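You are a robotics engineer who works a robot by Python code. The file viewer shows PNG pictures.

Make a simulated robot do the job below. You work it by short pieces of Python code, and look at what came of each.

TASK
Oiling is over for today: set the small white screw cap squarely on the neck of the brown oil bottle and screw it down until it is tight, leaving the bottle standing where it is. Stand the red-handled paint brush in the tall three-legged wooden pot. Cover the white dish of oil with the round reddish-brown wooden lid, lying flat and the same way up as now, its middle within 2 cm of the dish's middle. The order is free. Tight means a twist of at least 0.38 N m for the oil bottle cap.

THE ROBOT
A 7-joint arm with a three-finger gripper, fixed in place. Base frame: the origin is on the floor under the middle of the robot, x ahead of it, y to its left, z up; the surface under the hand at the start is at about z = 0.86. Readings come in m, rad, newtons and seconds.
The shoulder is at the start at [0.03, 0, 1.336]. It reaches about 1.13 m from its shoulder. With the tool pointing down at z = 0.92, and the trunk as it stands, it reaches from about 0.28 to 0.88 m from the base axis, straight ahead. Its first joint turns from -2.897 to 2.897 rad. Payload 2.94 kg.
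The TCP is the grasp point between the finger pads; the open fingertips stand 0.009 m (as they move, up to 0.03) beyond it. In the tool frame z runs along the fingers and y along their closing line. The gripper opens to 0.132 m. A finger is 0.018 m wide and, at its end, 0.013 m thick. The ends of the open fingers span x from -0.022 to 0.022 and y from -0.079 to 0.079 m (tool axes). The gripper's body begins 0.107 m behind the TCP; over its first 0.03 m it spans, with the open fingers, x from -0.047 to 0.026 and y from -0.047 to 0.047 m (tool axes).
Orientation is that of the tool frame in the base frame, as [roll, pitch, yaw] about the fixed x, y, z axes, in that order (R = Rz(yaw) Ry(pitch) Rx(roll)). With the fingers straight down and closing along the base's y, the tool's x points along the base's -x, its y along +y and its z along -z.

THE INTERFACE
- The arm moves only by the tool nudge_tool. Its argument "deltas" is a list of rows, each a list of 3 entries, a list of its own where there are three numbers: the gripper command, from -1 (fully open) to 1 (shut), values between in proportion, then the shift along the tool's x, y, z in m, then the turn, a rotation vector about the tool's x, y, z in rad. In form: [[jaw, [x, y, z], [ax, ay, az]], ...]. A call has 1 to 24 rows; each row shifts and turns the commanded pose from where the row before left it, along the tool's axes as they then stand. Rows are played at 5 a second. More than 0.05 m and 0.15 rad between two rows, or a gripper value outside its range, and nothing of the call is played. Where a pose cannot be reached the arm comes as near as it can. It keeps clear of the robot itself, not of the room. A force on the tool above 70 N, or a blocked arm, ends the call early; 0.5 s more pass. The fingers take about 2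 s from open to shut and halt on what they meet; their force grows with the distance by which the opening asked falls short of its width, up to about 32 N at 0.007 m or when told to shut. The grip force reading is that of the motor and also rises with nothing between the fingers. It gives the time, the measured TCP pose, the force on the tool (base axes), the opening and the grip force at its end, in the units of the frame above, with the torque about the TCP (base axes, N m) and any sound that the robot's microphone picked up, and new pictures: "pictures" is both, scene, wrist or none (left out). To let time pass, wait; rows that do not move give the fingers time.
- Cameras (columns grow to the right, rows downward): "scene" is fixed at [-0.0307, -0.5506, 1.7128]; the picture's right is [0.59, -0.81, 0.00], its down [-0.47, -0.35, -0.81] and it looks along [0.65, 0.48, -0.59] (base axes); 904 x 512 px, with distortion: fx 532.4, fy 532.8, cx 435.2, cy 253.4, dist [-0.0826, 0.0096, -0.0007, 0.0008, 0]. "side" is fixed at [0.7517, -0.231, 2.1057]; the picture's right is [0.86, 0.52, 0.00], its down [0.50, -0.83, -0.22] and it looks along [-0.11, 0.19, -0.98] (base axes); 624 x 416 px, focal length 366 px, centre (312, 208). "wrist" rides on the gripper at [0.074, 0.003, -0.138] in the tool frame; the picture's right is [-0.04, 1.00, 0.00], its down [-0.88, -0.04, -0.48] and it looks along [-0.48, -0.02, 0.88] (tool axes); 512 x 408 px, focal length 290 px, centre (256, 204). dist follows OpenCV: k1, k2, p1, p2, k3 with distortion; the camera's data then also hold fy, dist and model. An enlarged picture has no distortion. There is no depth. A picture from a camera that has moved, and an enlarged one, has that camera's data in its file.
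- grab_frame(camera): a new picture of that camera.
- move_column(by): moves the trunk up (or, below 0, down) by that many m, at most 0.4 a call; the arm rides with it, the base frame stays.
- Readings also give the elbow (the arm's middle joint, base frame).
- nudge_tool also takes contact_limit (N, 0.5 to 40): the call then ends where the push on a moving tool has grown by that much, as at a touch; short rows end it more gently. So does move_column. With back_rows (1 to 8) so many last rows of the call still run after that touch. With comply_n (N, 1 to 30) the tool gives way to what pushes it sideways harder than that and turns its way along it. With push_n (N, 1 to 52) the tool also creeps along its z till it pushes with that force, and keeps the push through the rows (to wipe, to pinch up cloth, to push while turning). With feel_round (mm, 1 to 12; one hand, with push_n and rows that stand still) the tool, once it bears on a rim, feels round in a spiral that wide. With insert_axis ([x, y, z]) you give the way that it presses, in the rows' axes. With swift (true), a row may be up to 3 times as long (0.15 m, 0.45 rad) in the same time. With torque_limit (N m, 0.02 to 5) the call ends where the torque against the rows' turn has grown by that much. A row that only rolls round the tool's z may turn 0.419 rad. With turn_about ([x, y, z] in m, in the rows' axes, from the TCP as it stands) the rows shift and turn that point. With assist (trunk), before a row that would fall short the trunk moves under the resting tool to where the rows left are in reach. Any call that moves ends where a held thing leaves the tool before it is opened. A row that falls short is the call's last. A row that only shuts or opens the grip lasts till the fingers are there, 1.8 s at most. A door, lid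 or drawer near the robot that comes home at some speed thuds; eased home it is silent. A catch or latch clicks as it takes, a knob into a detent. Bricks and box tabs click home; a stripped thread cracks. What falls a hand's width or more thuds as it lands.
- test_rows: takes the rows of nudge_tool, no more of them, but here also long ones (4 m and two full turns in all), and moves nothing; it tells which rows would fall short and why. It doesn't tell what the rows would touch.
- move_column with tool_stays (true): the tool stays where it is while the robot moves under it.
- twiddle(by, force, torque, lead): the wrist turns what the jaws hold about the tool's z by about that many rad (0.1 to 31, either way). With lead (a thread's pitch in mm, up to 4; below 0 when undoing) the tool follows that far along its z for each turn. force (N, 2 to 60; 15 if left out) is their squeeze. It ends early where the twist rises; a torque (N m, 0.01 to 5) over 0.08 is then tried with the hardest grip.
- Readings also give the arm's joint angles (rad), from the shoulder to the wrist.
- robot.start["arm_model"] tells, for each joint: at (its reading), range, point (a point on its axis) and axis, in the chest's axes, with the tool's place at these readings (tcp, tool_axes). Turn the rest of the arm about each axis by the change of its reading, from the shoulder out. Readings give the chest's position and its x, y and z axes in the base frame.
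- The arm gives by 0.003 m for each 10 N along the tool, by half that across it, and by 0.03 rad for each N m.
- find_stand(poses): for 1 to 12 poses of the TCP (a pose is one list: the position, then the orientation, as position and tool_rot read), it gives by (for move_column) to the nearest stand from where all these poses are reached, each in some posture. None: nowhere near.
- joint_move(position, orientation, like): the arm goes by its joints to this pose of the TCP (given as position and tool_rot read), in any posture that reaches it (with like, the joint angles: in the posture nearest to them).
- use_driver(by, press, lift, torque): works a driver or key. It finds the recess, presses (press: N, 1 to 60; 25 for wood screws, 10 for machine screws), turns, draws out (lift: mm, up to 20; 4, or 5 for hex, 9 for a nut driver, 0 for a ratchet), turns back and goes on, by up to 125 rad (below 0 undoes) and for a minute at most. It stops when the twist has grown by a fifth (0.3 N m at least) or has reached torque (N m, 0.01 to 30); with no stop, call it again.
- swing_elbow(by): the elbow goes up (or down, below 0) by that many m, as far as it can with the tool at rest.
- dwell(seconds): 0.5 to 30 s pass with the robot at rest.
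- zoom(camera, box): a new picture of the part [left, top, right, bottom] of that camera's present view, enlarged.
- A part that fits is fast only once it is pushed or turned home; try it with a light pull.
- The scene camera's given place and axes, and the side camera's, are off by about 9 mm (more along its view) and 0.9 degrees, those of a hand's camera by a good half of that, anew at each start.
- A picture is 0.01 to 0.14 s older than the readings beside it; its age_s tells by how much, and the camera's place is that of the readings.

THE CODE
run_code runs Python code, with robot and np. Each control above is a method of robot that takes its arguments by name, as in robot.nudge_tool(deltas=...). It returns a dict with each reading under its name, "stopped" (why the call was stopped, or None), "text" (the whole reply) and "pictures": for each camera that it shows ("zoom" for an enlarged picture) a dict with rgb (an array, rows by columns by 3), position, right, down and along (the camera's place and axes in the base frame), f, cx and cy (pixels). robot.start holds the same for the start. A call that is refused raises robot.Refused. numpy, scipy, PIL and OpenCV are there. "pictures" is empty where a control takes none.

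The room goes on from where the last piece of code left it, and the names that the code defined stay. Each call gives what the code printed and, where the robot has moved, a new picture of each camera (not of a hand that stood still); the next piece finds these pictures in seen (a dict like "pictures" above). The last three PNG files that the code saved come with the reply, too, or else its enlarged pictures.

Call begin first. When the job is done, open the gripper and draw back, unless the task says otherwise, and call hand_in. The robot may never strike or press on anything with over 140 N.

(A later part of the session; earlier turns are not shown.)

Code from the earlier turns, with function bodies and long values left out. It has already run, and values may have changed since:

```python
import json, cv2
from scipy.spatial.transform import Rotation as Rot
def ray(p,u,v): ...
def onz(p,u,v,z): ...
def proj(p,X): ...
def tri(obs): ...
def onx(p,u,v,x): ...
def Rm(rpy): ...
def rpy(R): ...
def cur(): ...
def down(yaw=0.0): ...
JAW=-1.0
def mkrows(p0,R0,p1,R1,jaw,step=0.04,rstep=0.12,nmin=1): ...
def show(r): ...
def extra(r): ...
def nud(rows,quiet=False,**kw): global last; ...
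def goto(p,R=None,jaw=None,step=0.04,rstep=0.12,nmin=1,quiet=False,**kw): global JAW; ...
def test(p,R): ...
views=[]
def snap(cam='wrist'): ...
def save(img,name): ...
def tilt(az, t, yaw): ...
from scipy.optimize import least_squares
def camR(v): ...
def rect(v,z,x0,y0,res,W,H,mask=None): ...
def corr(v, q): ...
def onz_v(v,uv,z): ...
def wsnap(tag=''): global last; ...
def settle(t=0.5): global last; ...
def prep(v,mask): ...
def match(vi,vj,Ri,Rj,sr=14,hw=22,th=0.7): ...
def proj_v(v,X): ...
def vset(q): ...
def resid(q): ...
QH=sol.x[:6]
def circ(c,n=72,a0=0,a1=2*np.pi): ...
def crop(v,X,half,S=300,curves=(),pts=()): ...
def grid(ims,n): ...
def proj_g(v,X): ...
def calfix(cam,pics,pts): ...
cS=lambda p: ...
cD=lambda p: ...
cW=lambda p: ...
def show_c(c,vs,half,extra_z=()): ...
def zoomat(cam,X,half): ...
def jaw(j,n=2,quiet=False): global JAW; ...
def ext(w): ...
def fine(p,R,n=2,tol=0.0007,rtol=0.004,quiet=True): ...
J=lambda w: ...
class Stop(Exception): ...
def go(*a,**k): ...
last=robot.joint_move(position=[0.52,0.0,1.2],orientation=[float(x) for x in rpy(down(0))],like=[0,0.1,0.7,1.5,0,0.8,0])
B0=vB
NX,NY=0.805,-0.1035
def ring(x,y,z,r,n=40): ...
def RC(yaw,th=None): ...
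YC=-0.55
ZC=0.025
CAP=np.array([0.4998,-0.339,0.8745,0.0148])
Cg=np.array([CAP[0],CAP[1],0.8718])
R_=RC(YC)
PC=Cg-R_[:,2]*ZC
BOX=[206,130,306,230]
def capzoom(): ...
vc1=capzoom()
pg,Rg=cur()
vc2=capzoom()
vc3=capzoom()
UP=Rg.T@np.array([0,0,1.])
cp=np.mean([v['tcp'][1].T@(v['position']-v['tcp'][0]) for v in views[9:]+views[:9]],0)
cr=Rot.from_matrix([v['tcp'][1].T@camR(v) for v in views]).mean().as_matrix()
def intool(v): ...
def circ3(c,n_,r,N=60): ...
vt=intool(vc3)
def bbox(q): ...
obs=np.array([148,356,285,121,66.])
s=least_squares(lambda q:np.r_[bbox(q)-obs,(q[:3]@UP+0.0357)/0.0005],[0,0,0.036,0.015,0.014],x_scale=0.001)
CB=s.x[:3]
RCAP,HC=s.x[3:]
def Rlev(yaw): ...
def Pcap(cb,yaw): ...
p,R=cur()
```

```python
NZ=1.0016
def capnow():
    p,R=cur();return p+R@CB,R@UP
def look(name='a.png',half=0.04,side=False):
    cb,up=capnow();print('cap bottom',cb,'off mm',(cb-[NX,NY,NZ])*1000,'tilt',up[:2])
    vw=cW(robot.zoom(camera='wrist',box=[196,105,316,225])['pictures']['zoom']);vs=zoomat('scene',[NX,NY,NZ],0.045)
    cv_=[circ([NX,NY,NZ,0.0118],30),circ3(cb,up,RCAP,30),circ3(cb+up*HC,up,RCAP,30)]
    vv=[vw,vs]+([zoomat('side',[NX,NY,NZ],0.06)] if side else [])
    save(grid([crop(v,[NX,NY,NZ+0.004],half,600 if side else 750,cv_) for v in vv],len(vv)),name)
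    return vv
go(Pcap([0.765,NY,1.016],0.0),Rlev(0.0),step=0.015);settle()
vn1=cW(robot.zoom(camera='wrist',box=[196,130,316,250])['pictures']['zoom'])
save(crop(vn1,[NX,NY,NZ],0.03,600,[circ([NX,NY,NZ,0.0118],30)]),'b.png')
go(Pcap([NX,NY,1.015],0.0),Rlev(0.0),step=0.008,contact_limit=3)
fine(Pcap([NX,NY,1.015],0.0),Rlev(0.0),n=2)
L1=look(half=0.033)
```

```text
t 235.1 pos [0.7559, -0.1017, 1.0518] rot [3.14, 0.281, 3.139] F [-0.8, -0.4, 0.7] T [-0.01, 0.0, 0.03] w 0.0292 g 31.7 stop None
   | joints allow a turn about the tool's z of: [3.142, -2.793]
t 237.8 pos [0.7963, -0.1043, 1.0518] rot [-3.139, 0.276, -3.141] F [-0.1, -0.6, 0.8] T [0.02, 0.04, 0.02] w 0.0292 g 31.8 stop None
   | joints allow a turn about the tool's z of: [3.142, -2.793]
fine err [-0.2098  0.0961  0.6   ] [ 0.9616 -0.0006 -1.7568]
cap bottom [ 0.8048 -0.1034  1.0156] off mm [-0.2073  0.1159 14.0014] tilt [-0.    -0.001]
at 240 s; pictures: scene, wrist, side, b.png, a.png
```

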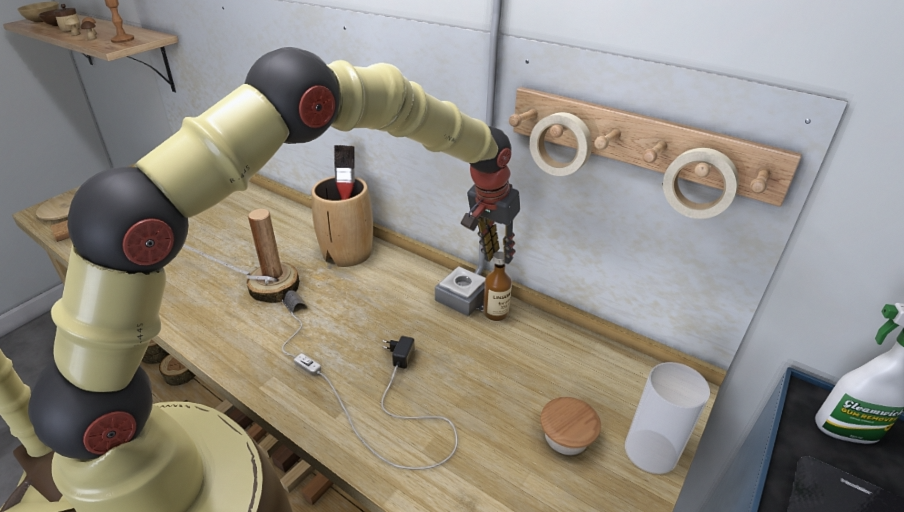

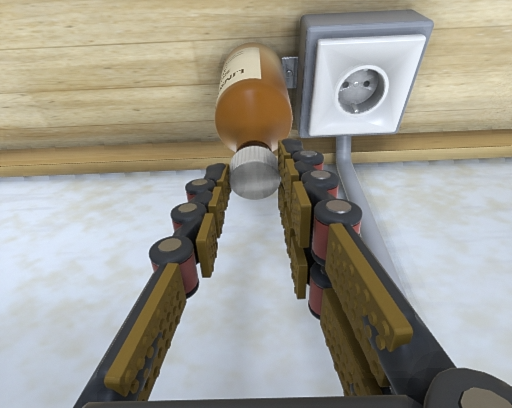

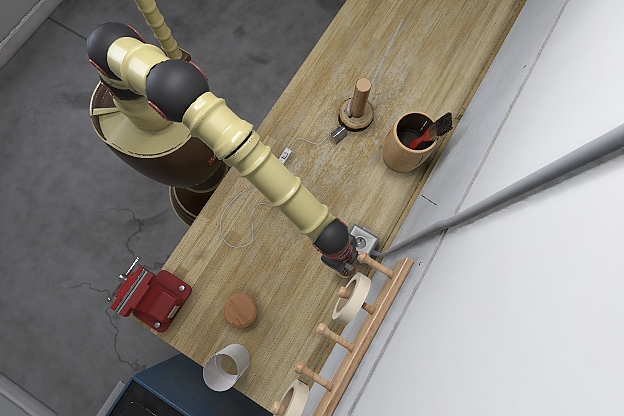

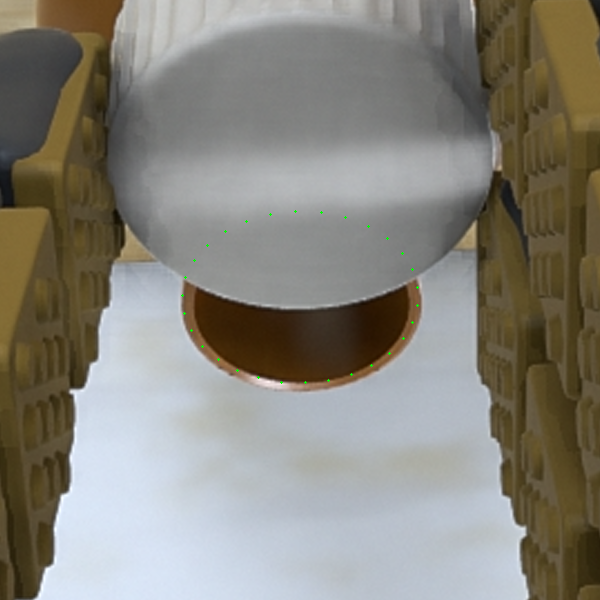

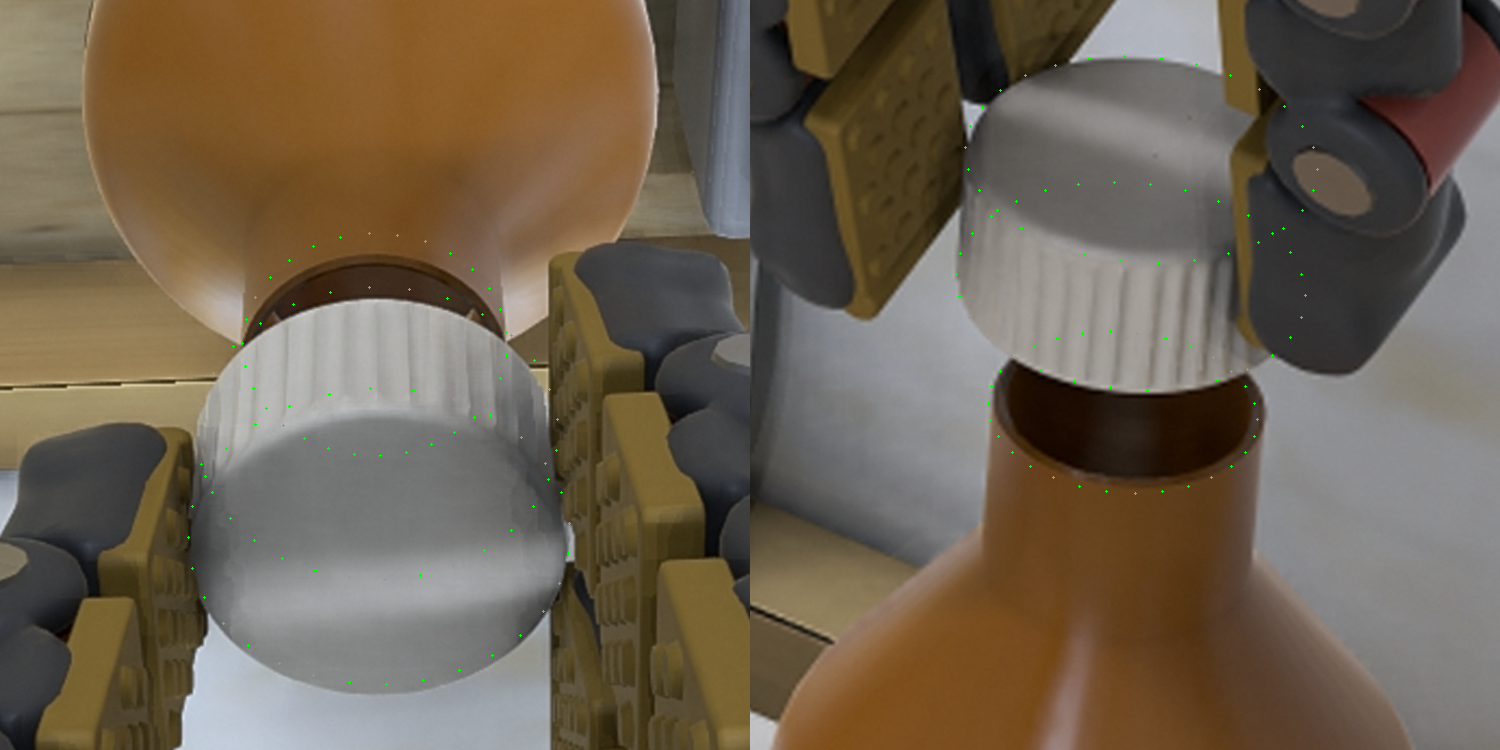

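```python
NZ=1.0024
def conerows(dyaw,dz=0,pivot=None,up=None,rstep=0.08,j=None):
    c=CB if pivot is None else pivot;u=UP if up is None else up
    n=max(1,int(np.ceil(abs(dyaw)/rstep)));rv=u*dyaw/n
    sh=c-Rot.from_rotvec(rv).apply(c)+u*dz/n
    return [[float(JAW if j is None else j),[float(x) for x in sh],[float(x) for x in rv]]]*n
def yawnow():
    p,R=cur();return float(np.arctan2(-R[0,1],R[1,1]))
def rep():
    cb,up=capnow();print('yaw %.2f'%yawnow(),'cap off',np.round((cb-[NX,NY,NZ])*1000,1),'tilt',np.round(up[:2],3),'F',last['wrist_force'],'T',last['wrist_torque'],'w',last['width'],'q',last['joint angles'],last['stopped'])
for i in range(3):
    nud(conerows(-0.45),quiet=True,contact_limit=4);rep()
    if last['stopped']: raise Stop()
settle();rep()
L2=look(half=0.033,side=True)
```

```text
yaw -0.45 cap off [-2.   1.3 11.9] tilt [0.002 0.   ] F [-0.4, 0.1, 0.0] T [0.0, -0.02, 0.01] w 0.0292 q [0.099, 0.525, 0.518, 1.096, -0.14, 0.74, 0.436] None
yaw -0.90 cap off [-1.  -1.9 11.9] tilt [0.005 0.004] F [0.0, -0.4, 0.2] T [0.01, 0.0, -0.01] w 0.0292 q [0.058, 0.581, 0.497, 1.025, -0.274, 0.866, 1.0] None
yaw -1.35 cap off [-0.6  0.6 12. ] tilt [ 0.    -0.001] F [-0.4, -0.1, -0.3] T [0.02, 0.06, -0.05] w 0.0292 q [0.033, 0.677, 0.447, 0.916, -0.311, 1.044, 1.463] None
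yaw -1.34 cap off [-0.3  0.1 11.7] tilt [ 0.    -0.001] F [0.0, 0.5, 0.2] T [-0.01, -0.04, 0.0] w 0.0292 q [0.033, 0.679, 0.447, 0.916, -0.311, 1.044, 1.461] None
cap bottom [ 0.8047 -0.1034  1.0141] off mm [-0.2761  0.0739 11.6917] tilt [ 0.0002 -0.001 ]
at 246 s; pictures: scene, wrist, side, a.png
```

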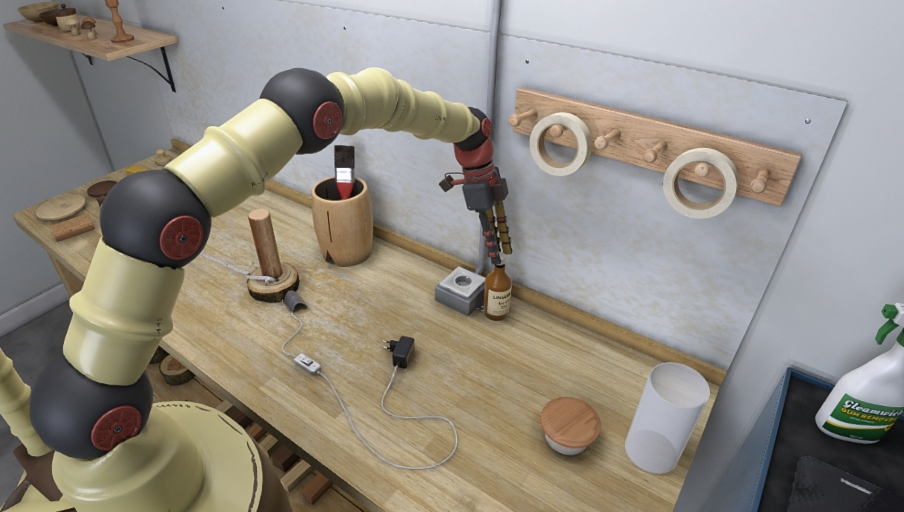

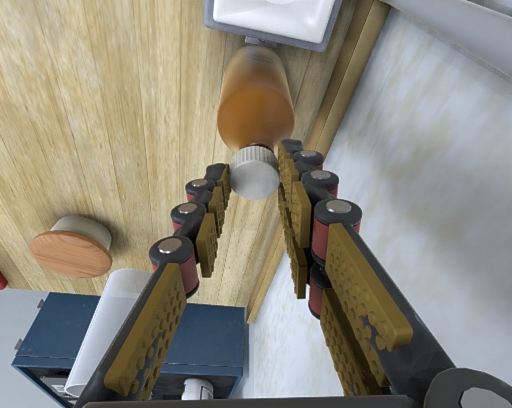

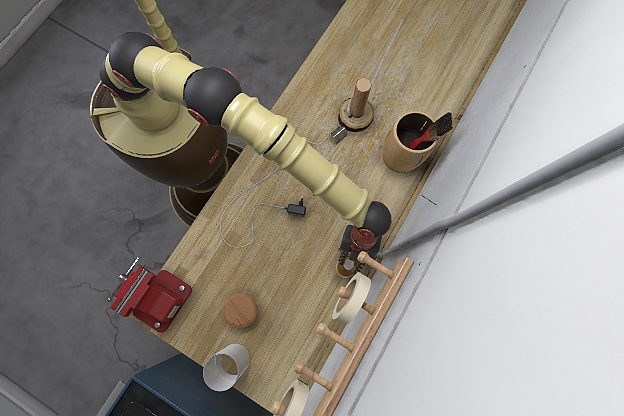

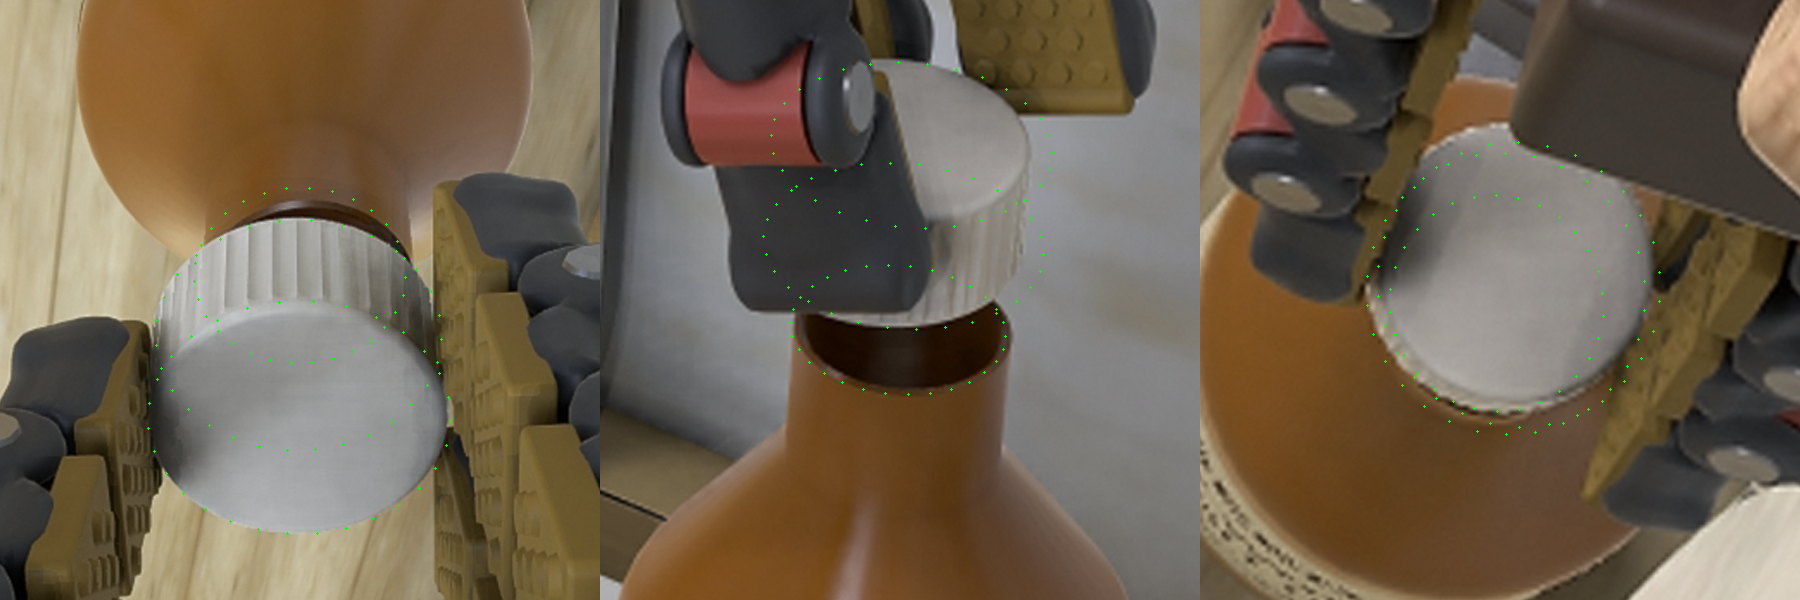

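```python
hx=np.cross(UP,[0,1,0]);hx/=np.linalg.norm(hx)
if hx[0]<0: hx=-hx
CB=CB+hx*0.0012+np.array([0,-0.0005,0])+UP*0.0005;print(CB)
nud(conerows(1.05),quiet=True,contact_limit=4);rep()
Y0=-0.3
go(Pcap([NX,NY,NZ+0.006],Y0),Rlev(Y0),step=0.002,contact_limit=3,quiet=True)
fine(Pcap([NX,NY,NZ+0.006],Y0),Rlev(Y0),n=3,tol=0.0006);rep()
L3=look(half=0.03)
```

```text
[0.0028 0.001  0.0358]
yaw -0.30 cap off [-1.7  0.8 14.1] tilt [-0.001  0.001] F [-0.4, 0.3, 0.2] T [-0.03, 0.02, 0.01] w 0.0292 q [0.115, 0.518, 0.515, 1.115, -0.08, 0.714, 0.239] None
fine err [-0.3617 -1.2392  1.7008] [-1.2138 -0.6717 -0.3062]
yaw -0.30 cap off [-0.3 -1.3  7.7] tilt [-0.001  0.001] F [0.1, -0.7, -1.0] T [0.04, 0.02, -0.01] w 0.0292 q [0.117, 0.529, 0.518, 1.112, -0.08, 0.707, 0.237] None
cap bottom [ 0.8047 -0.1048  1.0101] off mm [-0.3384 -1.2841  7.707 ] tilt [-0.0007  0.0012]
at 255 s; pictures: scene, wrist, side, a.png
```

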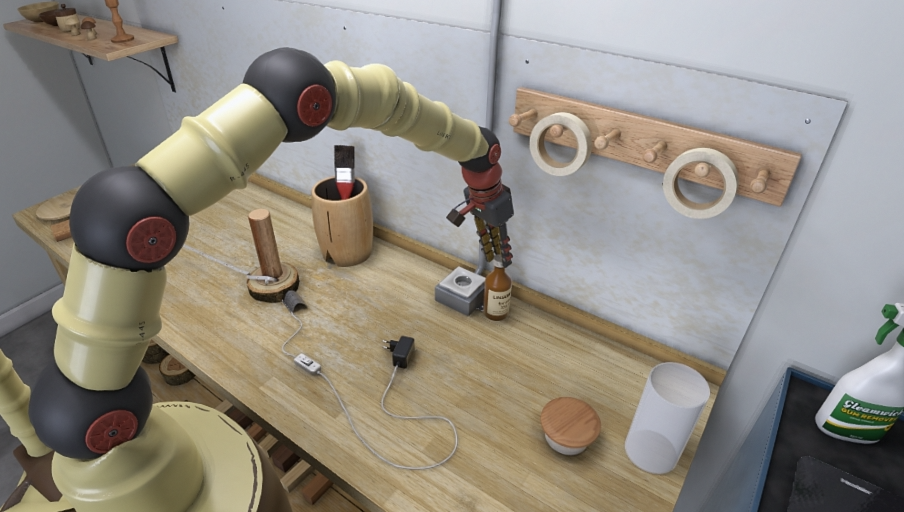

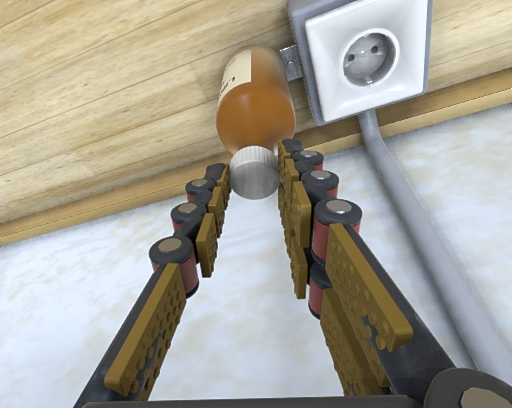

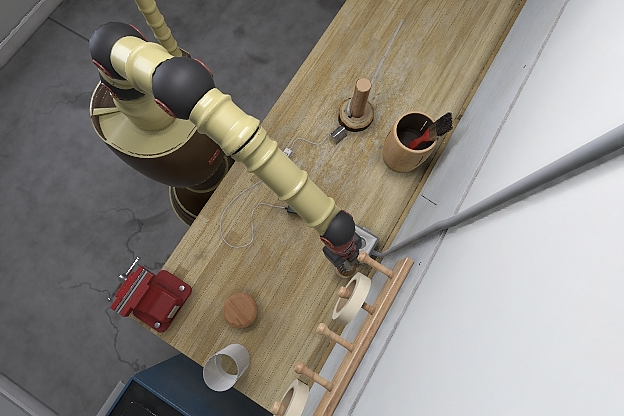

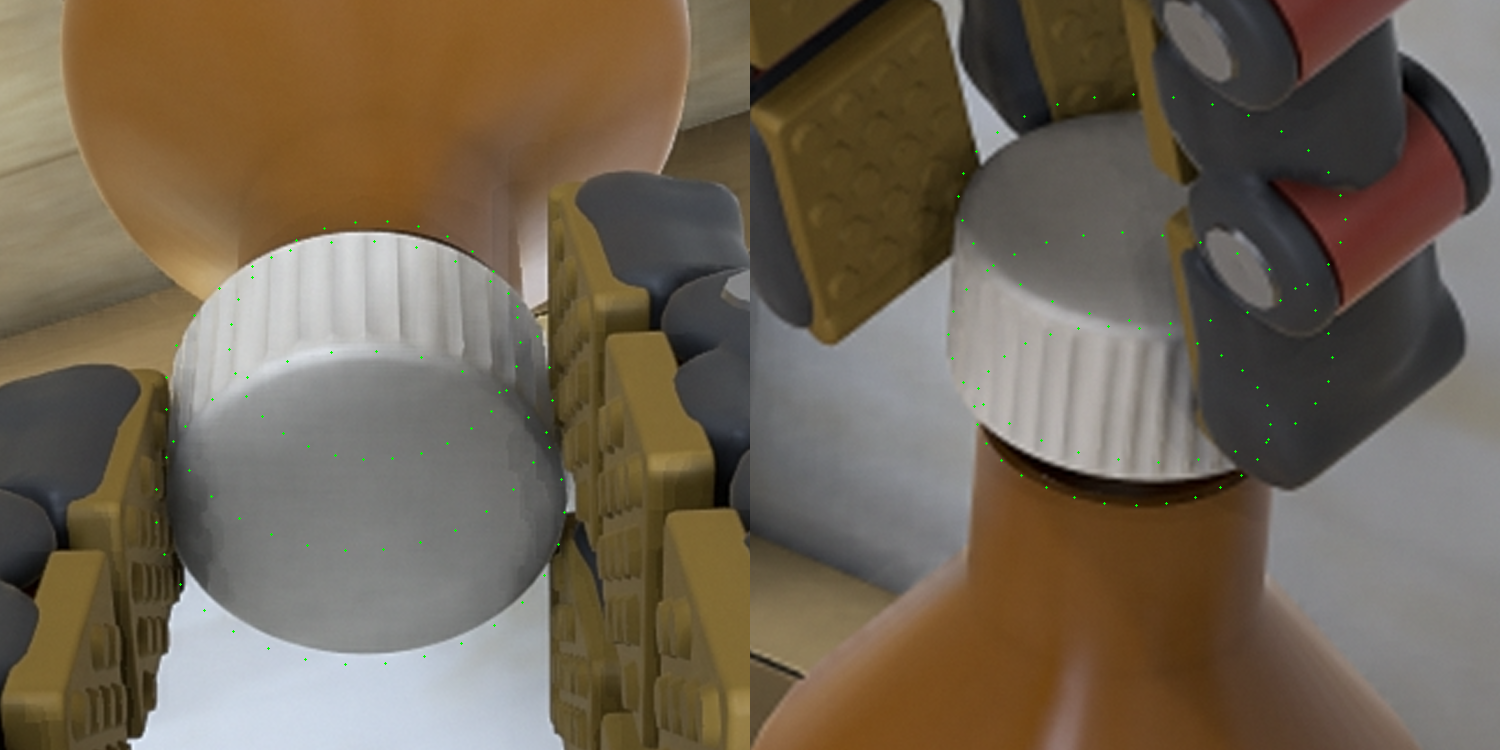

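```python
def rel(d,n=1,**kw):
    p,R=cur();s=R.T@np.array(d,float)/n
    return nud([[float(JAW),[float(x) for x in s],[0,0,0]]]*n,quiet=True,**kw)
rel([0.0003,0.0011,-0.002],2);settle();rep()
L4=look(half=0.03)
```

```text
yaw -0.30 cap off [-0.   0.6  4.4] tilt [-0.001  0.001] F [-1.2, 0.1, 1.0] T [0.0, -0.01, -0.03] w 0.0292 q [0.115, 0.531, 0.518, 1.11, -0.082, 0.705, 0.241] None
cap bottom [ 0.805  -0.1029  1.0068] off mm [-0.0384  0.6159  4.407 ] tilt [-0.0007  0.0012]
at 256 s; pictures: scene, wrist, side, a.png
```

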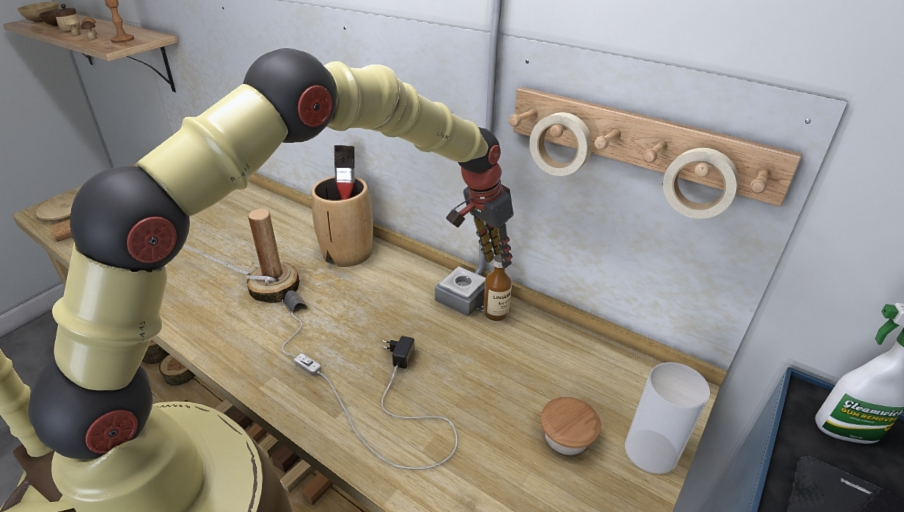

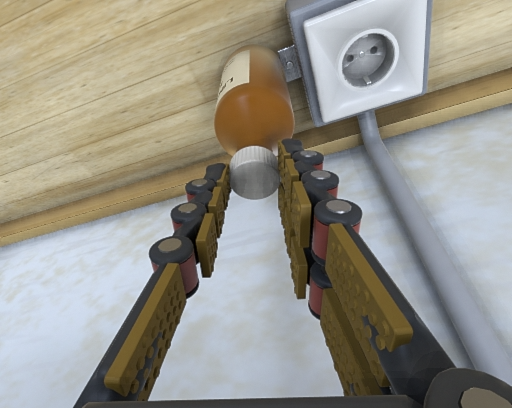

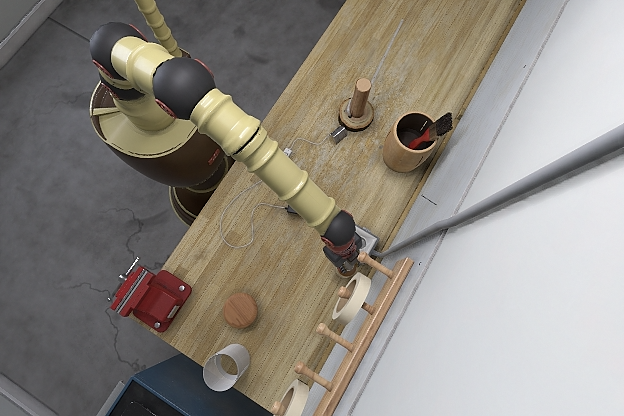

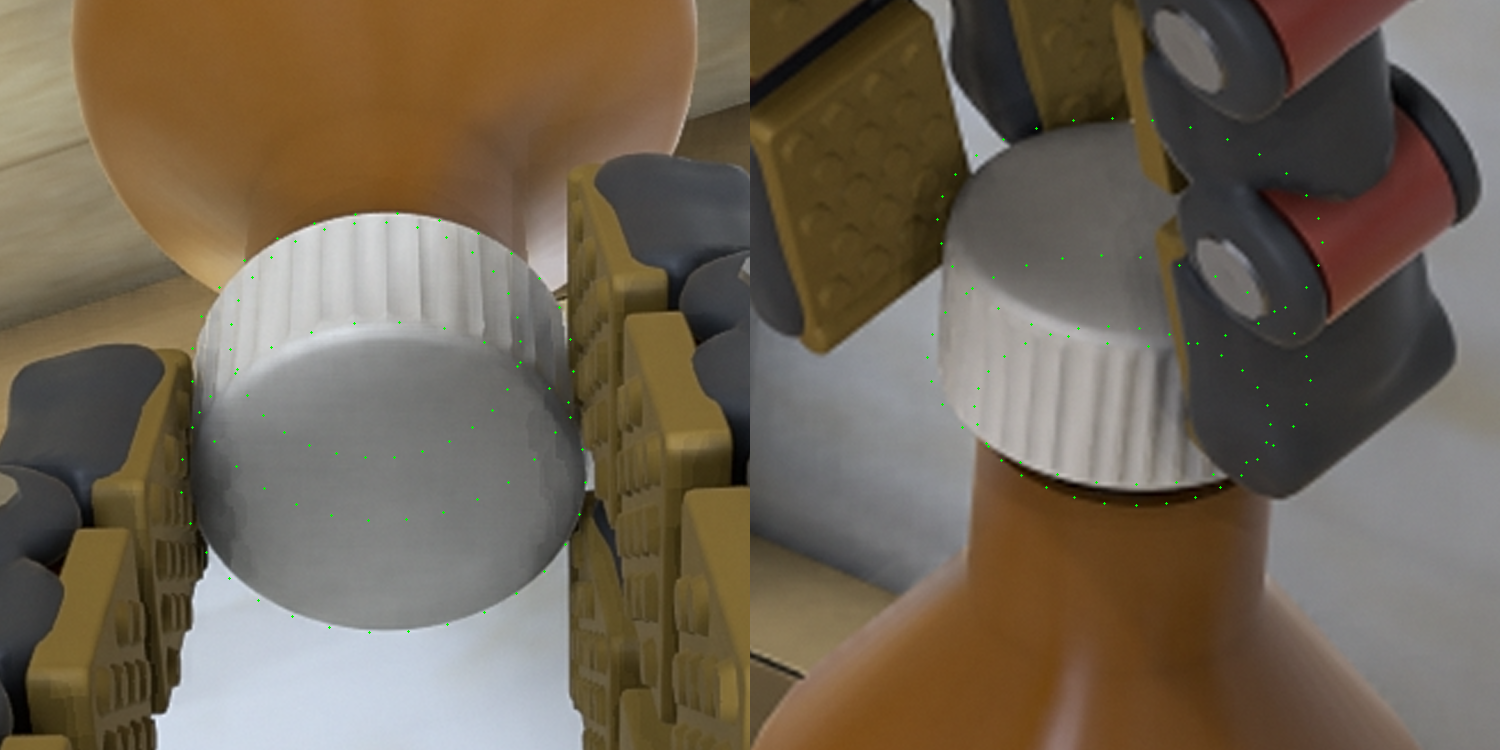

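```python
rel([0,0,-0.018],24,contact_limit=3);rep();extra(last)
settle();rep();extra(last)
L5=look(half=0.03)
```

```text
yaw -0.30 cap off [ 0.8 -0.3  0.5] tilt [0.001 0.002] F [-0.1, 0.0, 1.0] T [0.01, -0.01, 0.0] w 0.0292 q [0.117, 0.536, 0.52, 1.108, -0.077, 0.7, 0.234] stopped in row 9: the force on the tool changed by as much as was asked; the commanded pose now lies on the row's line, as far along as the tool got
   | joints allow a turn about the tool's z of: [2.793, -3.142]
   | stopped in row 9: the force on the tool changed by as much as was asked; the commanded pose now lies on the row's line, as far along as the tool got
yaw -0.30 cap off [ 0.5 -0.3  0.8] tilt [0.001 0.002] F [-0.2, 1.3, 0.8] T [0.01, 0.03, -0.02] w 0.0292 q [0.117, 0.536, 0.52, 1.108, -0.077, 0.7, 0.232] None
   | mean force: [-0.01, 0.29, 0.35]
cap bottom [ 0.8055 -0.1038  1.0032] off mm [ 0.5202 -0.2939  0.7991] tilt [0.0006 0.0018]
at 259 s; pictures: scene, wrist, side, a.png
```

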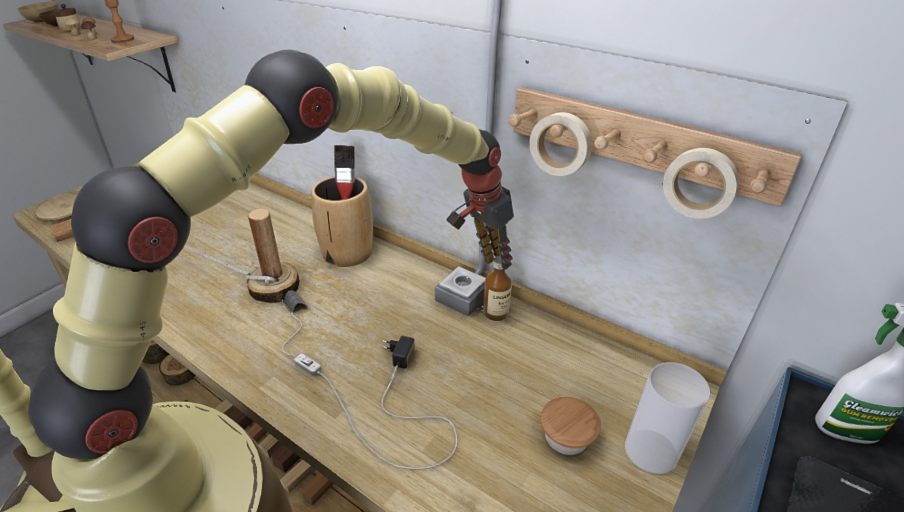

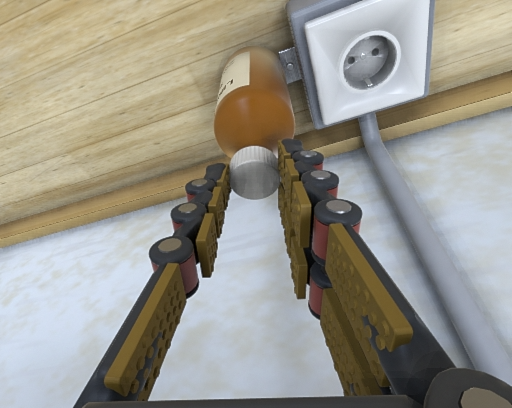

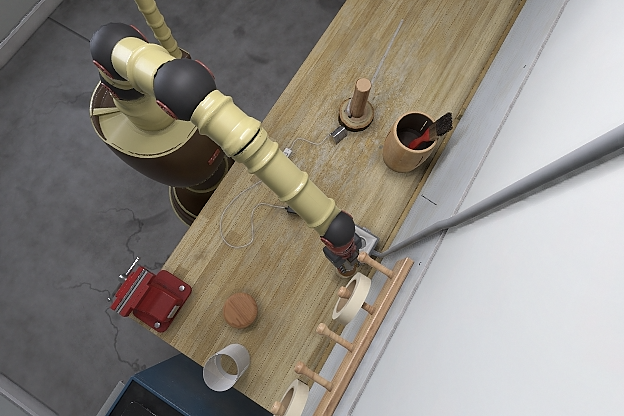

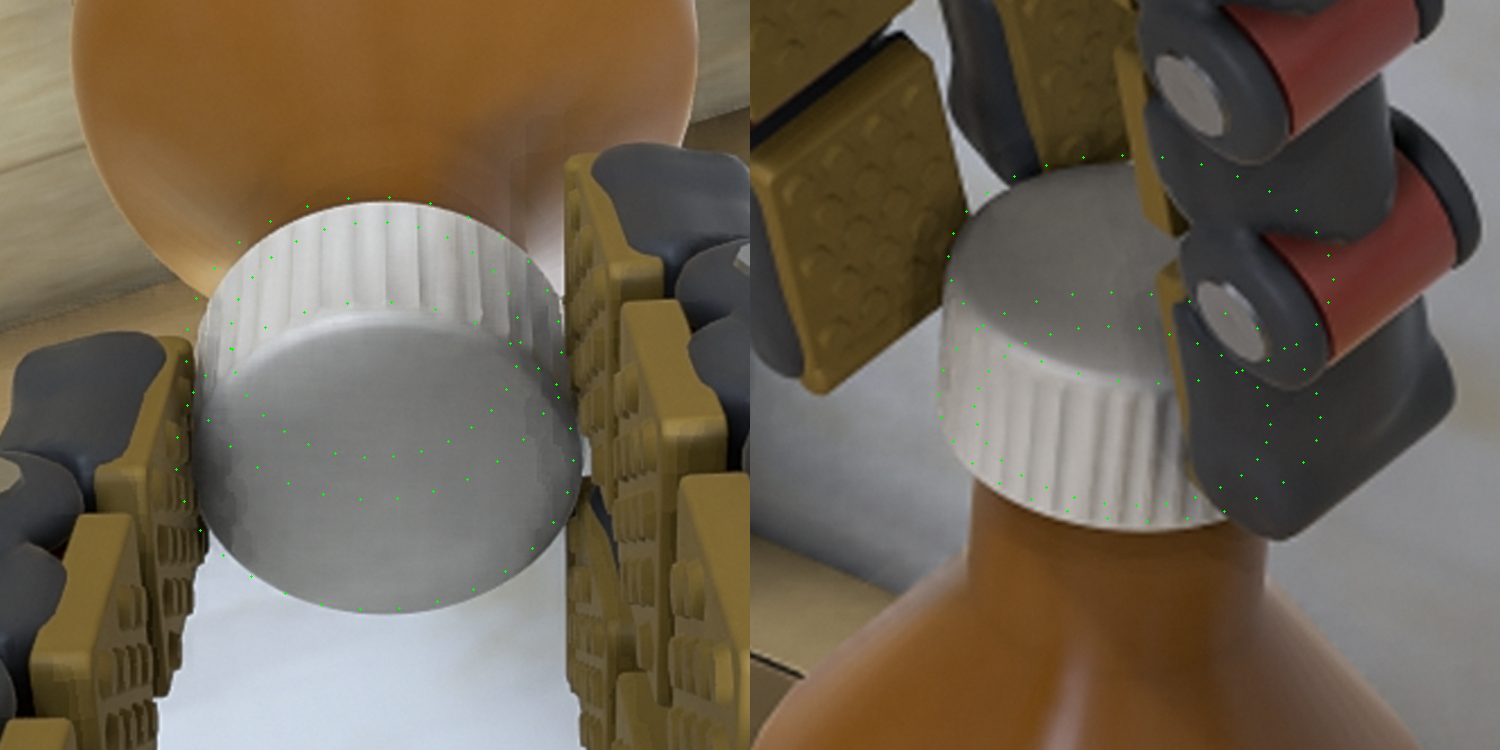

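```python
def meanft(n=8):
    F=[];T=[];P=[]
    for i in range(n):
        settle();F.append(last['mean force']);T.append(last['wrist_torque']);P.append(capnow()[0])
    F=np.mean(F,0);T=np.mean(T,0);P=np.mean(P,0);p,R=cur()
    Tc=T-np.cross(R@CB,F)
    print('F',F,'T at cap',Tc,'cap off',(P-[NX,NY,NZ])*1000, 'bearing xy mm',np.array([-Tc[1],Tc[0]])/F[2]*1000 if abs(F[2])>2 else None)
    return F,Tc
meanft(6)
for i in range(3):
    rel([0,0,-0.001],2);meanft(6)
    if last['mean force'][2]>8: break
L5=look(half=0.03)
```

```text
F [ 0.0067  0.1283 -0.0517] T at cap [-0.0046  0.0015  0.0091] cap off [ 0.4369 -0.2939  0.8325] bearing xy mm None
F [-0.0933 -0.0967  0.0183] T at cap [ 0.0034 -0.0098 -0.0009] cap off [-0.8798  2.0728 -0.5009] bearing xy mm None
F [ 0.0833 -0.0433 -0.1117] T at cap [0.0164 0.0021 0.0069] cap off [ 0.5202 -0.4939 -1.6342] bearing xy mm None
F [ 0.0533  0.0883 -0.0133] T at cap [ 0.0069  0.0051 -0.0057] cap off [-0.2631 -0.7939 -3.0175] bearing xy mm None
cap bottom [ 0.8047 -0.1043  0.9994] off mm [-0.2798 -0.7939 -3.0009] tilt [0.0006 0.0018]
at 273 s; pictures: scene, wrist, side, a.png
```

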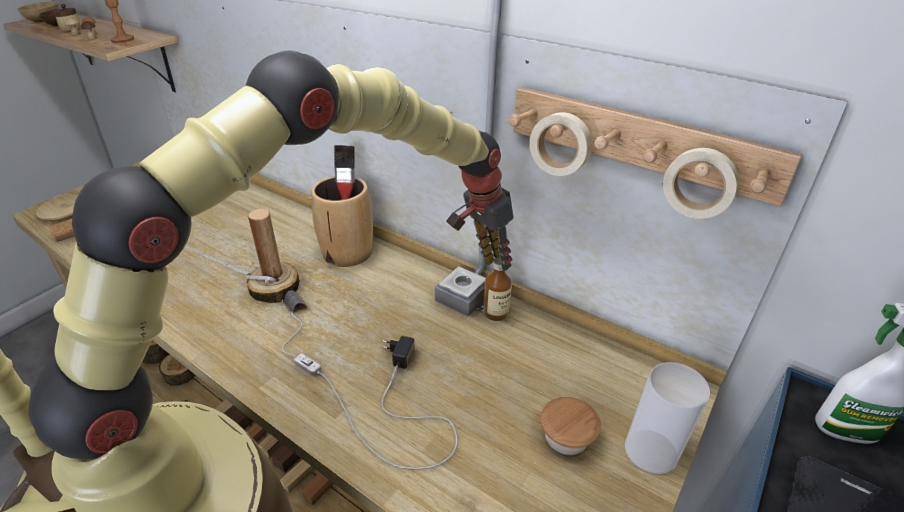

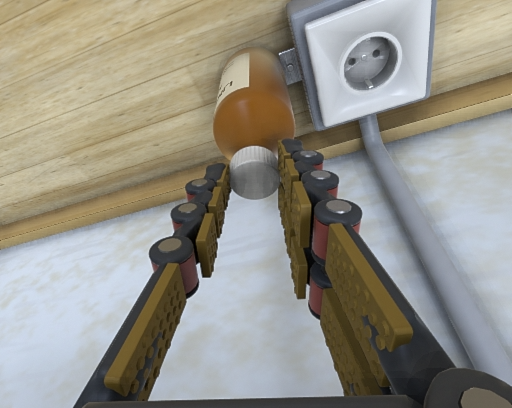

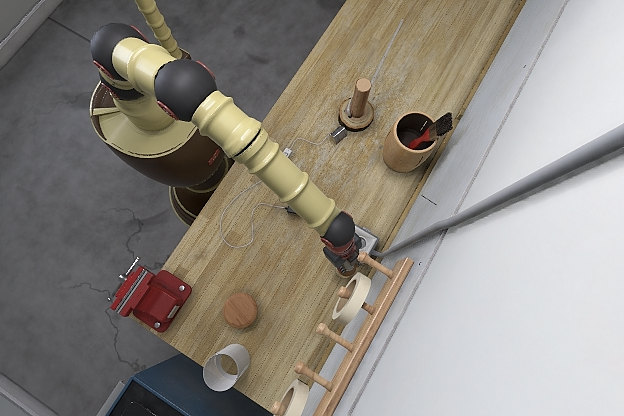

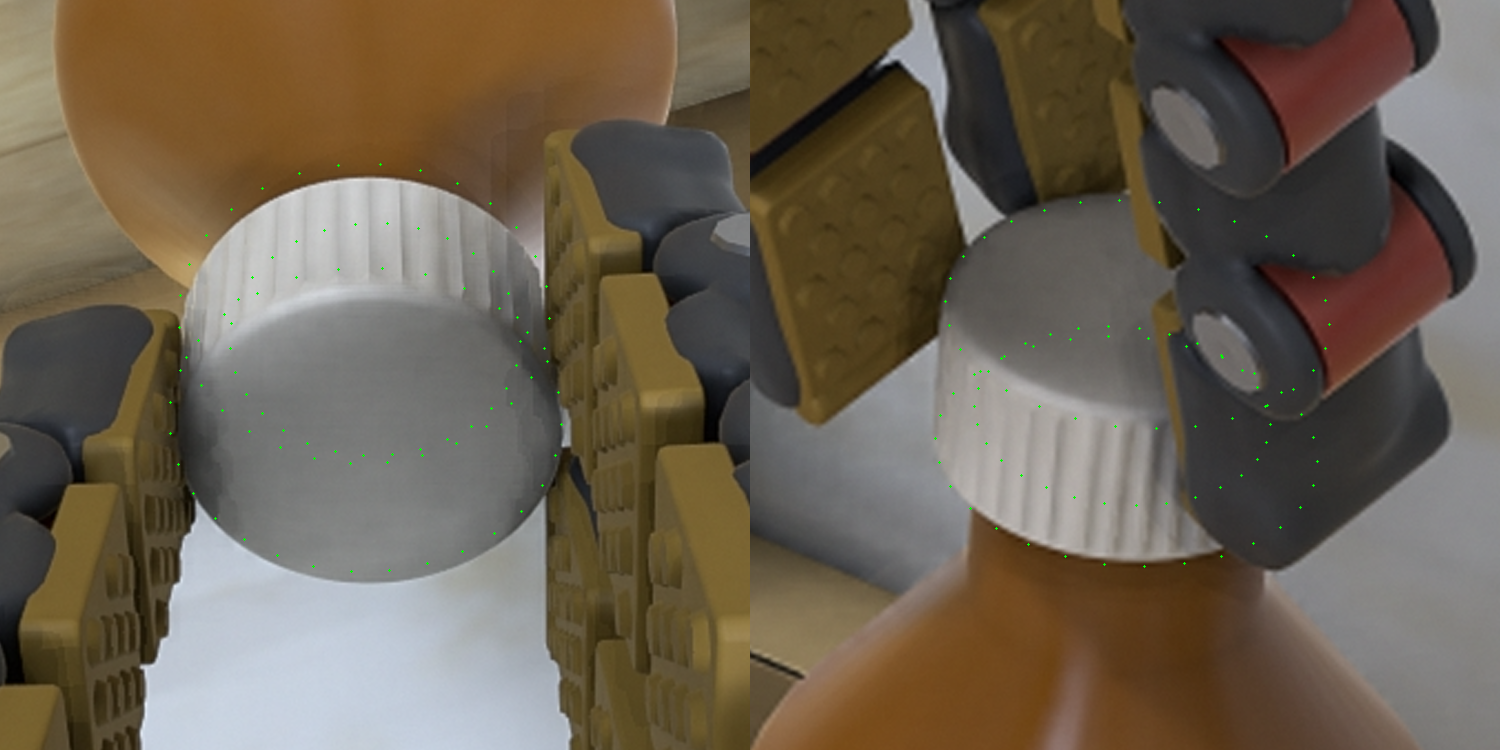

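```python
rel([0,0,-0.012],20,contact_limit=4);rep();extra(last)
meanft(4)
rel([0,0,-0.001],2);meanft(6)
L5=look(half=0.03)
```

```text
yaw -0.30 cap off [-0.3 -0.3 -8.2] tilt [0.001 0.002] F [-0.6, 0.5, -0.3] T [0.01, 0.02, -0.01] w 0.0292 q [0.117, 0.546, 0.524, 1.107, -0.077, 0.688, 0.234] stopped in row 14: the force on the tool changed by as much as was asked; the commanded pose now lies on the row's line, as far along as the tool got
   | joints allow a turn about the tool's z of: [2.793, -3.142]
   | stopped in row 14: the force on the tool changed by as much as was asked; the commanded pose now lies on the row's line, as far along as the tool got
F [-0.26   0.155 -0.13 ] T at cap [ 0.0244  0.0299 -0.0108] cap off [-0.2298 -0.2939 -8.2009] bearing xy mm None
F [-0.4517 -0.5467  2.0033] T at cap [ 0.0018  0.0115 -0.0022] cap off [-0.4798  0.0061 -8.3009] bearing xy mm [-5.7395  0.9161]
cap bottom [ 0.8045 -0.1035  0.9941] off mm [-0.4798  0.0061 -8.3009] tilt [0.0006 0.0018]
at 282 s; pictures: scene, wrist, side, a.png
```

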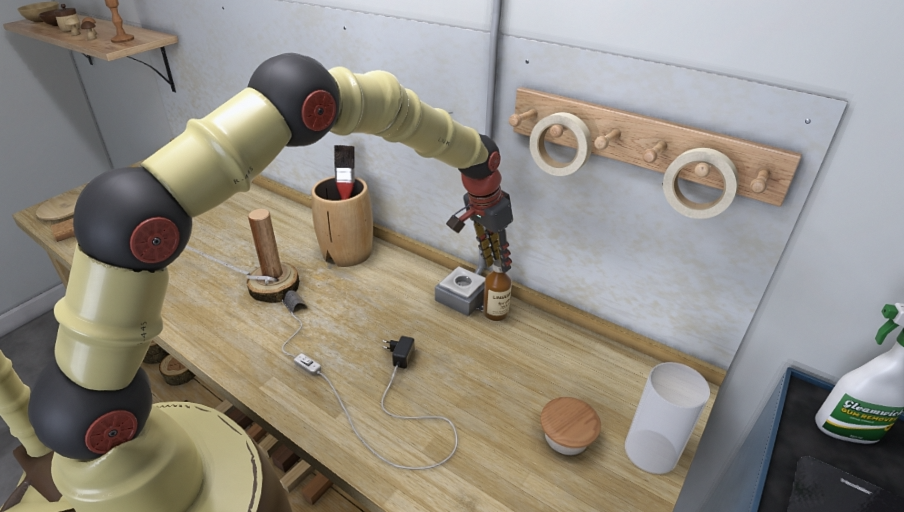

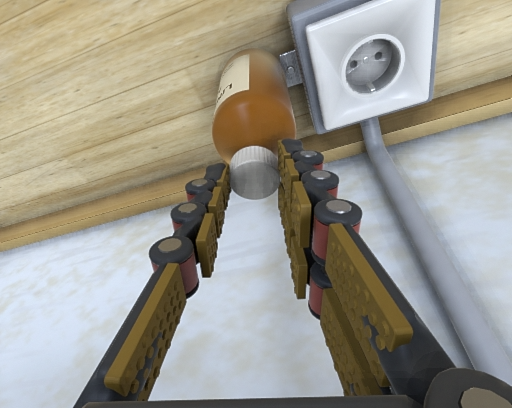

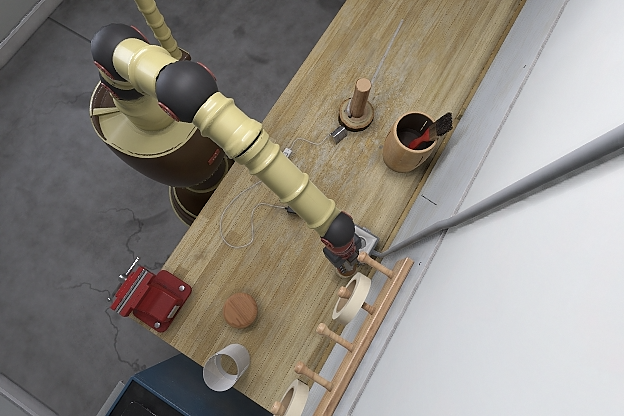

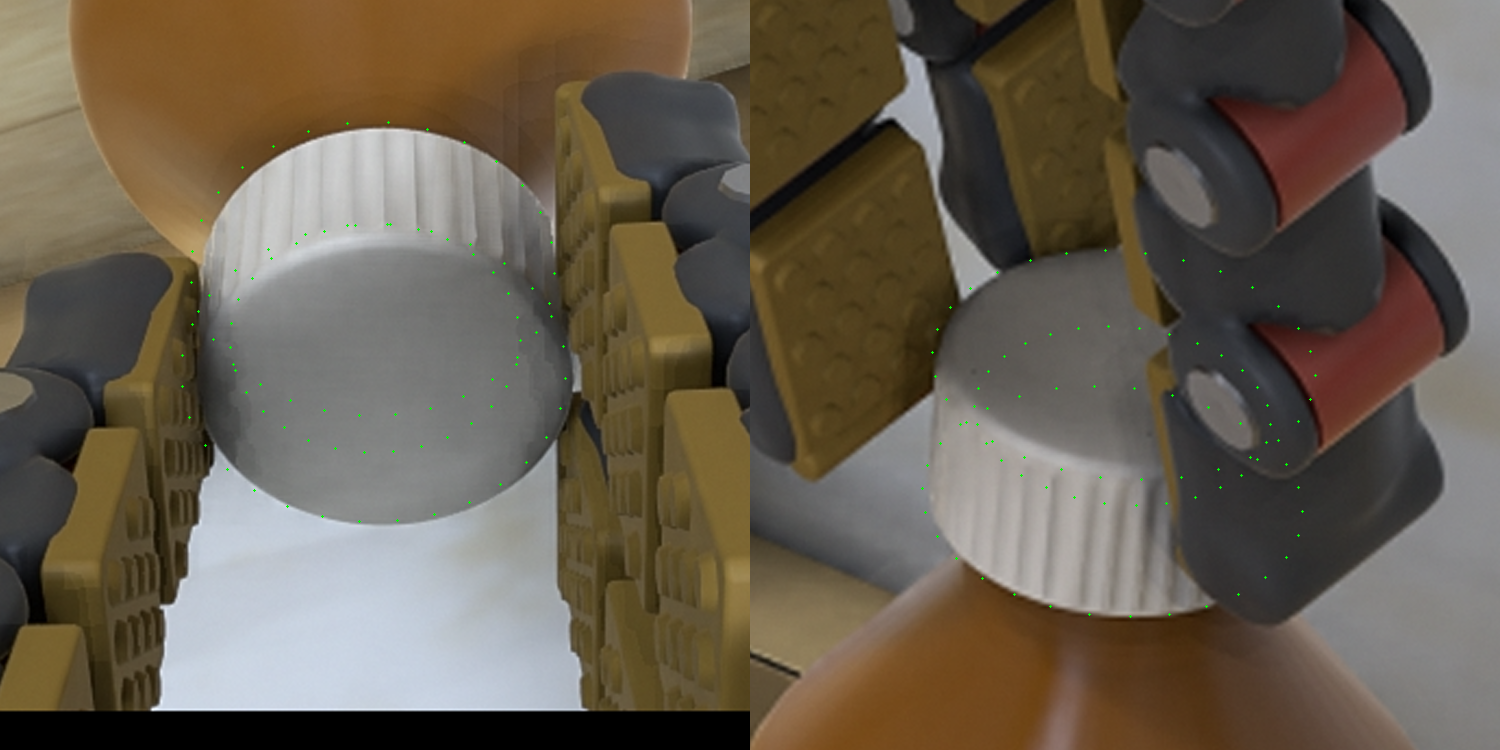

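```python
BBOX=[470,250,530,325]
def bzoom(): return cS(robot.zoom(camera='scene',box=BBOX)['pictures']['zoom'])
def bottle(v=None,ref=None):
    v=bzoom() if v is None else v
    # slice across the body: silhouettes and the label's left edge
    o=v['position'];d=np.array([NX,NY,0])-[o[0],o[1],0];d/=np.linalg.norm(d);rt=np.array([d[1],-d[0],0])
    A=np.radians(np.arange(-70,70,0.25));Z=np.arange(0.885,0.935,0.0005)
    def unwrap(v,s=0):
        X=np.array([NX,NY,0])+rt*s+0.0295*(-np.cos(A)[None,:,None]*d+np.sin(A)[None,:,None]*rt)+Z[:,None,None]*np.array([0,0,1.])
        uv=proj_v(v,X.reshape(-1,3)).reshape(len(Z),len(A),2).astype(np.float32)
        return cv2.remap(v['rgb'],uv[...,0],uv[...,1],cv2.INTER_LINEAR)
    U=unwrap(v);g=U[...,2].astype(float).mean(0);dg=np.convolve(g,[1,1,1,0,-1,-1,-1],'same');dg[:5]=0;dg[-5:]=0
    return np.degrees(A[dg.argmax()]),dg.max(),v
a0,_,_=bottle(B0);a1,_,vb1=bottle();print('label edge',a0,a1)
TURN=0.0
def stroke(dyaw,push,tl,rstep=0.08):
    global TURN
    y0=yawnow()
    nud(conerows(dyaw,rstep=rstep),quiet=True,push_n=push,insert_axis=[float(x) for x in -UP],torque_limit=tl)
    TURN+=y0-yawnow();rep();extra(last);print('turned',round(TURN,2))
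stroke(-0.55,6,0.2)
a,_,vb2=bottle();print('label edge',a)
if not last['stopped']:
    stroke(-0.6,6,0.2)
    a,_,vb2=bottle();print('label edge',a)
meanft(4)
save(grid([crop(v,[NX,NY,0.945],0.08,600) for v in (vb1,vb2)],2),'a.png')
```

```text
label edge -41.0 -41.75
yaw -0.85 cap off [ 0.3 -0.  -9.6] tilt [-0.    -0.003] F [-0.8, 0.4, 5.3] T [-0.17, -0.04, 0.05] w 0.0292 q [0.063, 0.606, 0.503, 1.03, -0.265, 0.82, 0.948] None
   | joints allow a turn about the tool's z of: [2.094, -3.84]
turned 0.55
label edge -42.75
yaw -1.44 cap off [ 1.1  0.6 -9.6] tilt [0.002 0.002] F [-0.9, -0.1, 6.2] T [-0.07, 0.02, 0.0] w 0.0292 q [0.033, 0.74, 0.431, 0.88, -0.316, 1.065, 1.564] None
   | joints allow a turn about the tool's z of: [1.396, -4.538]
turned 1.15
label edge -44.5
F [-0.655  -0.4575  5.785 ] T at cap [ 0.0291 -0.0107  0.0204] cap off [ 1.0093  0.4972 -9.5866] bearing xy mm [1.8425 5.0318]
at 288 s; pictures: scene, wrist, side, a.png
```

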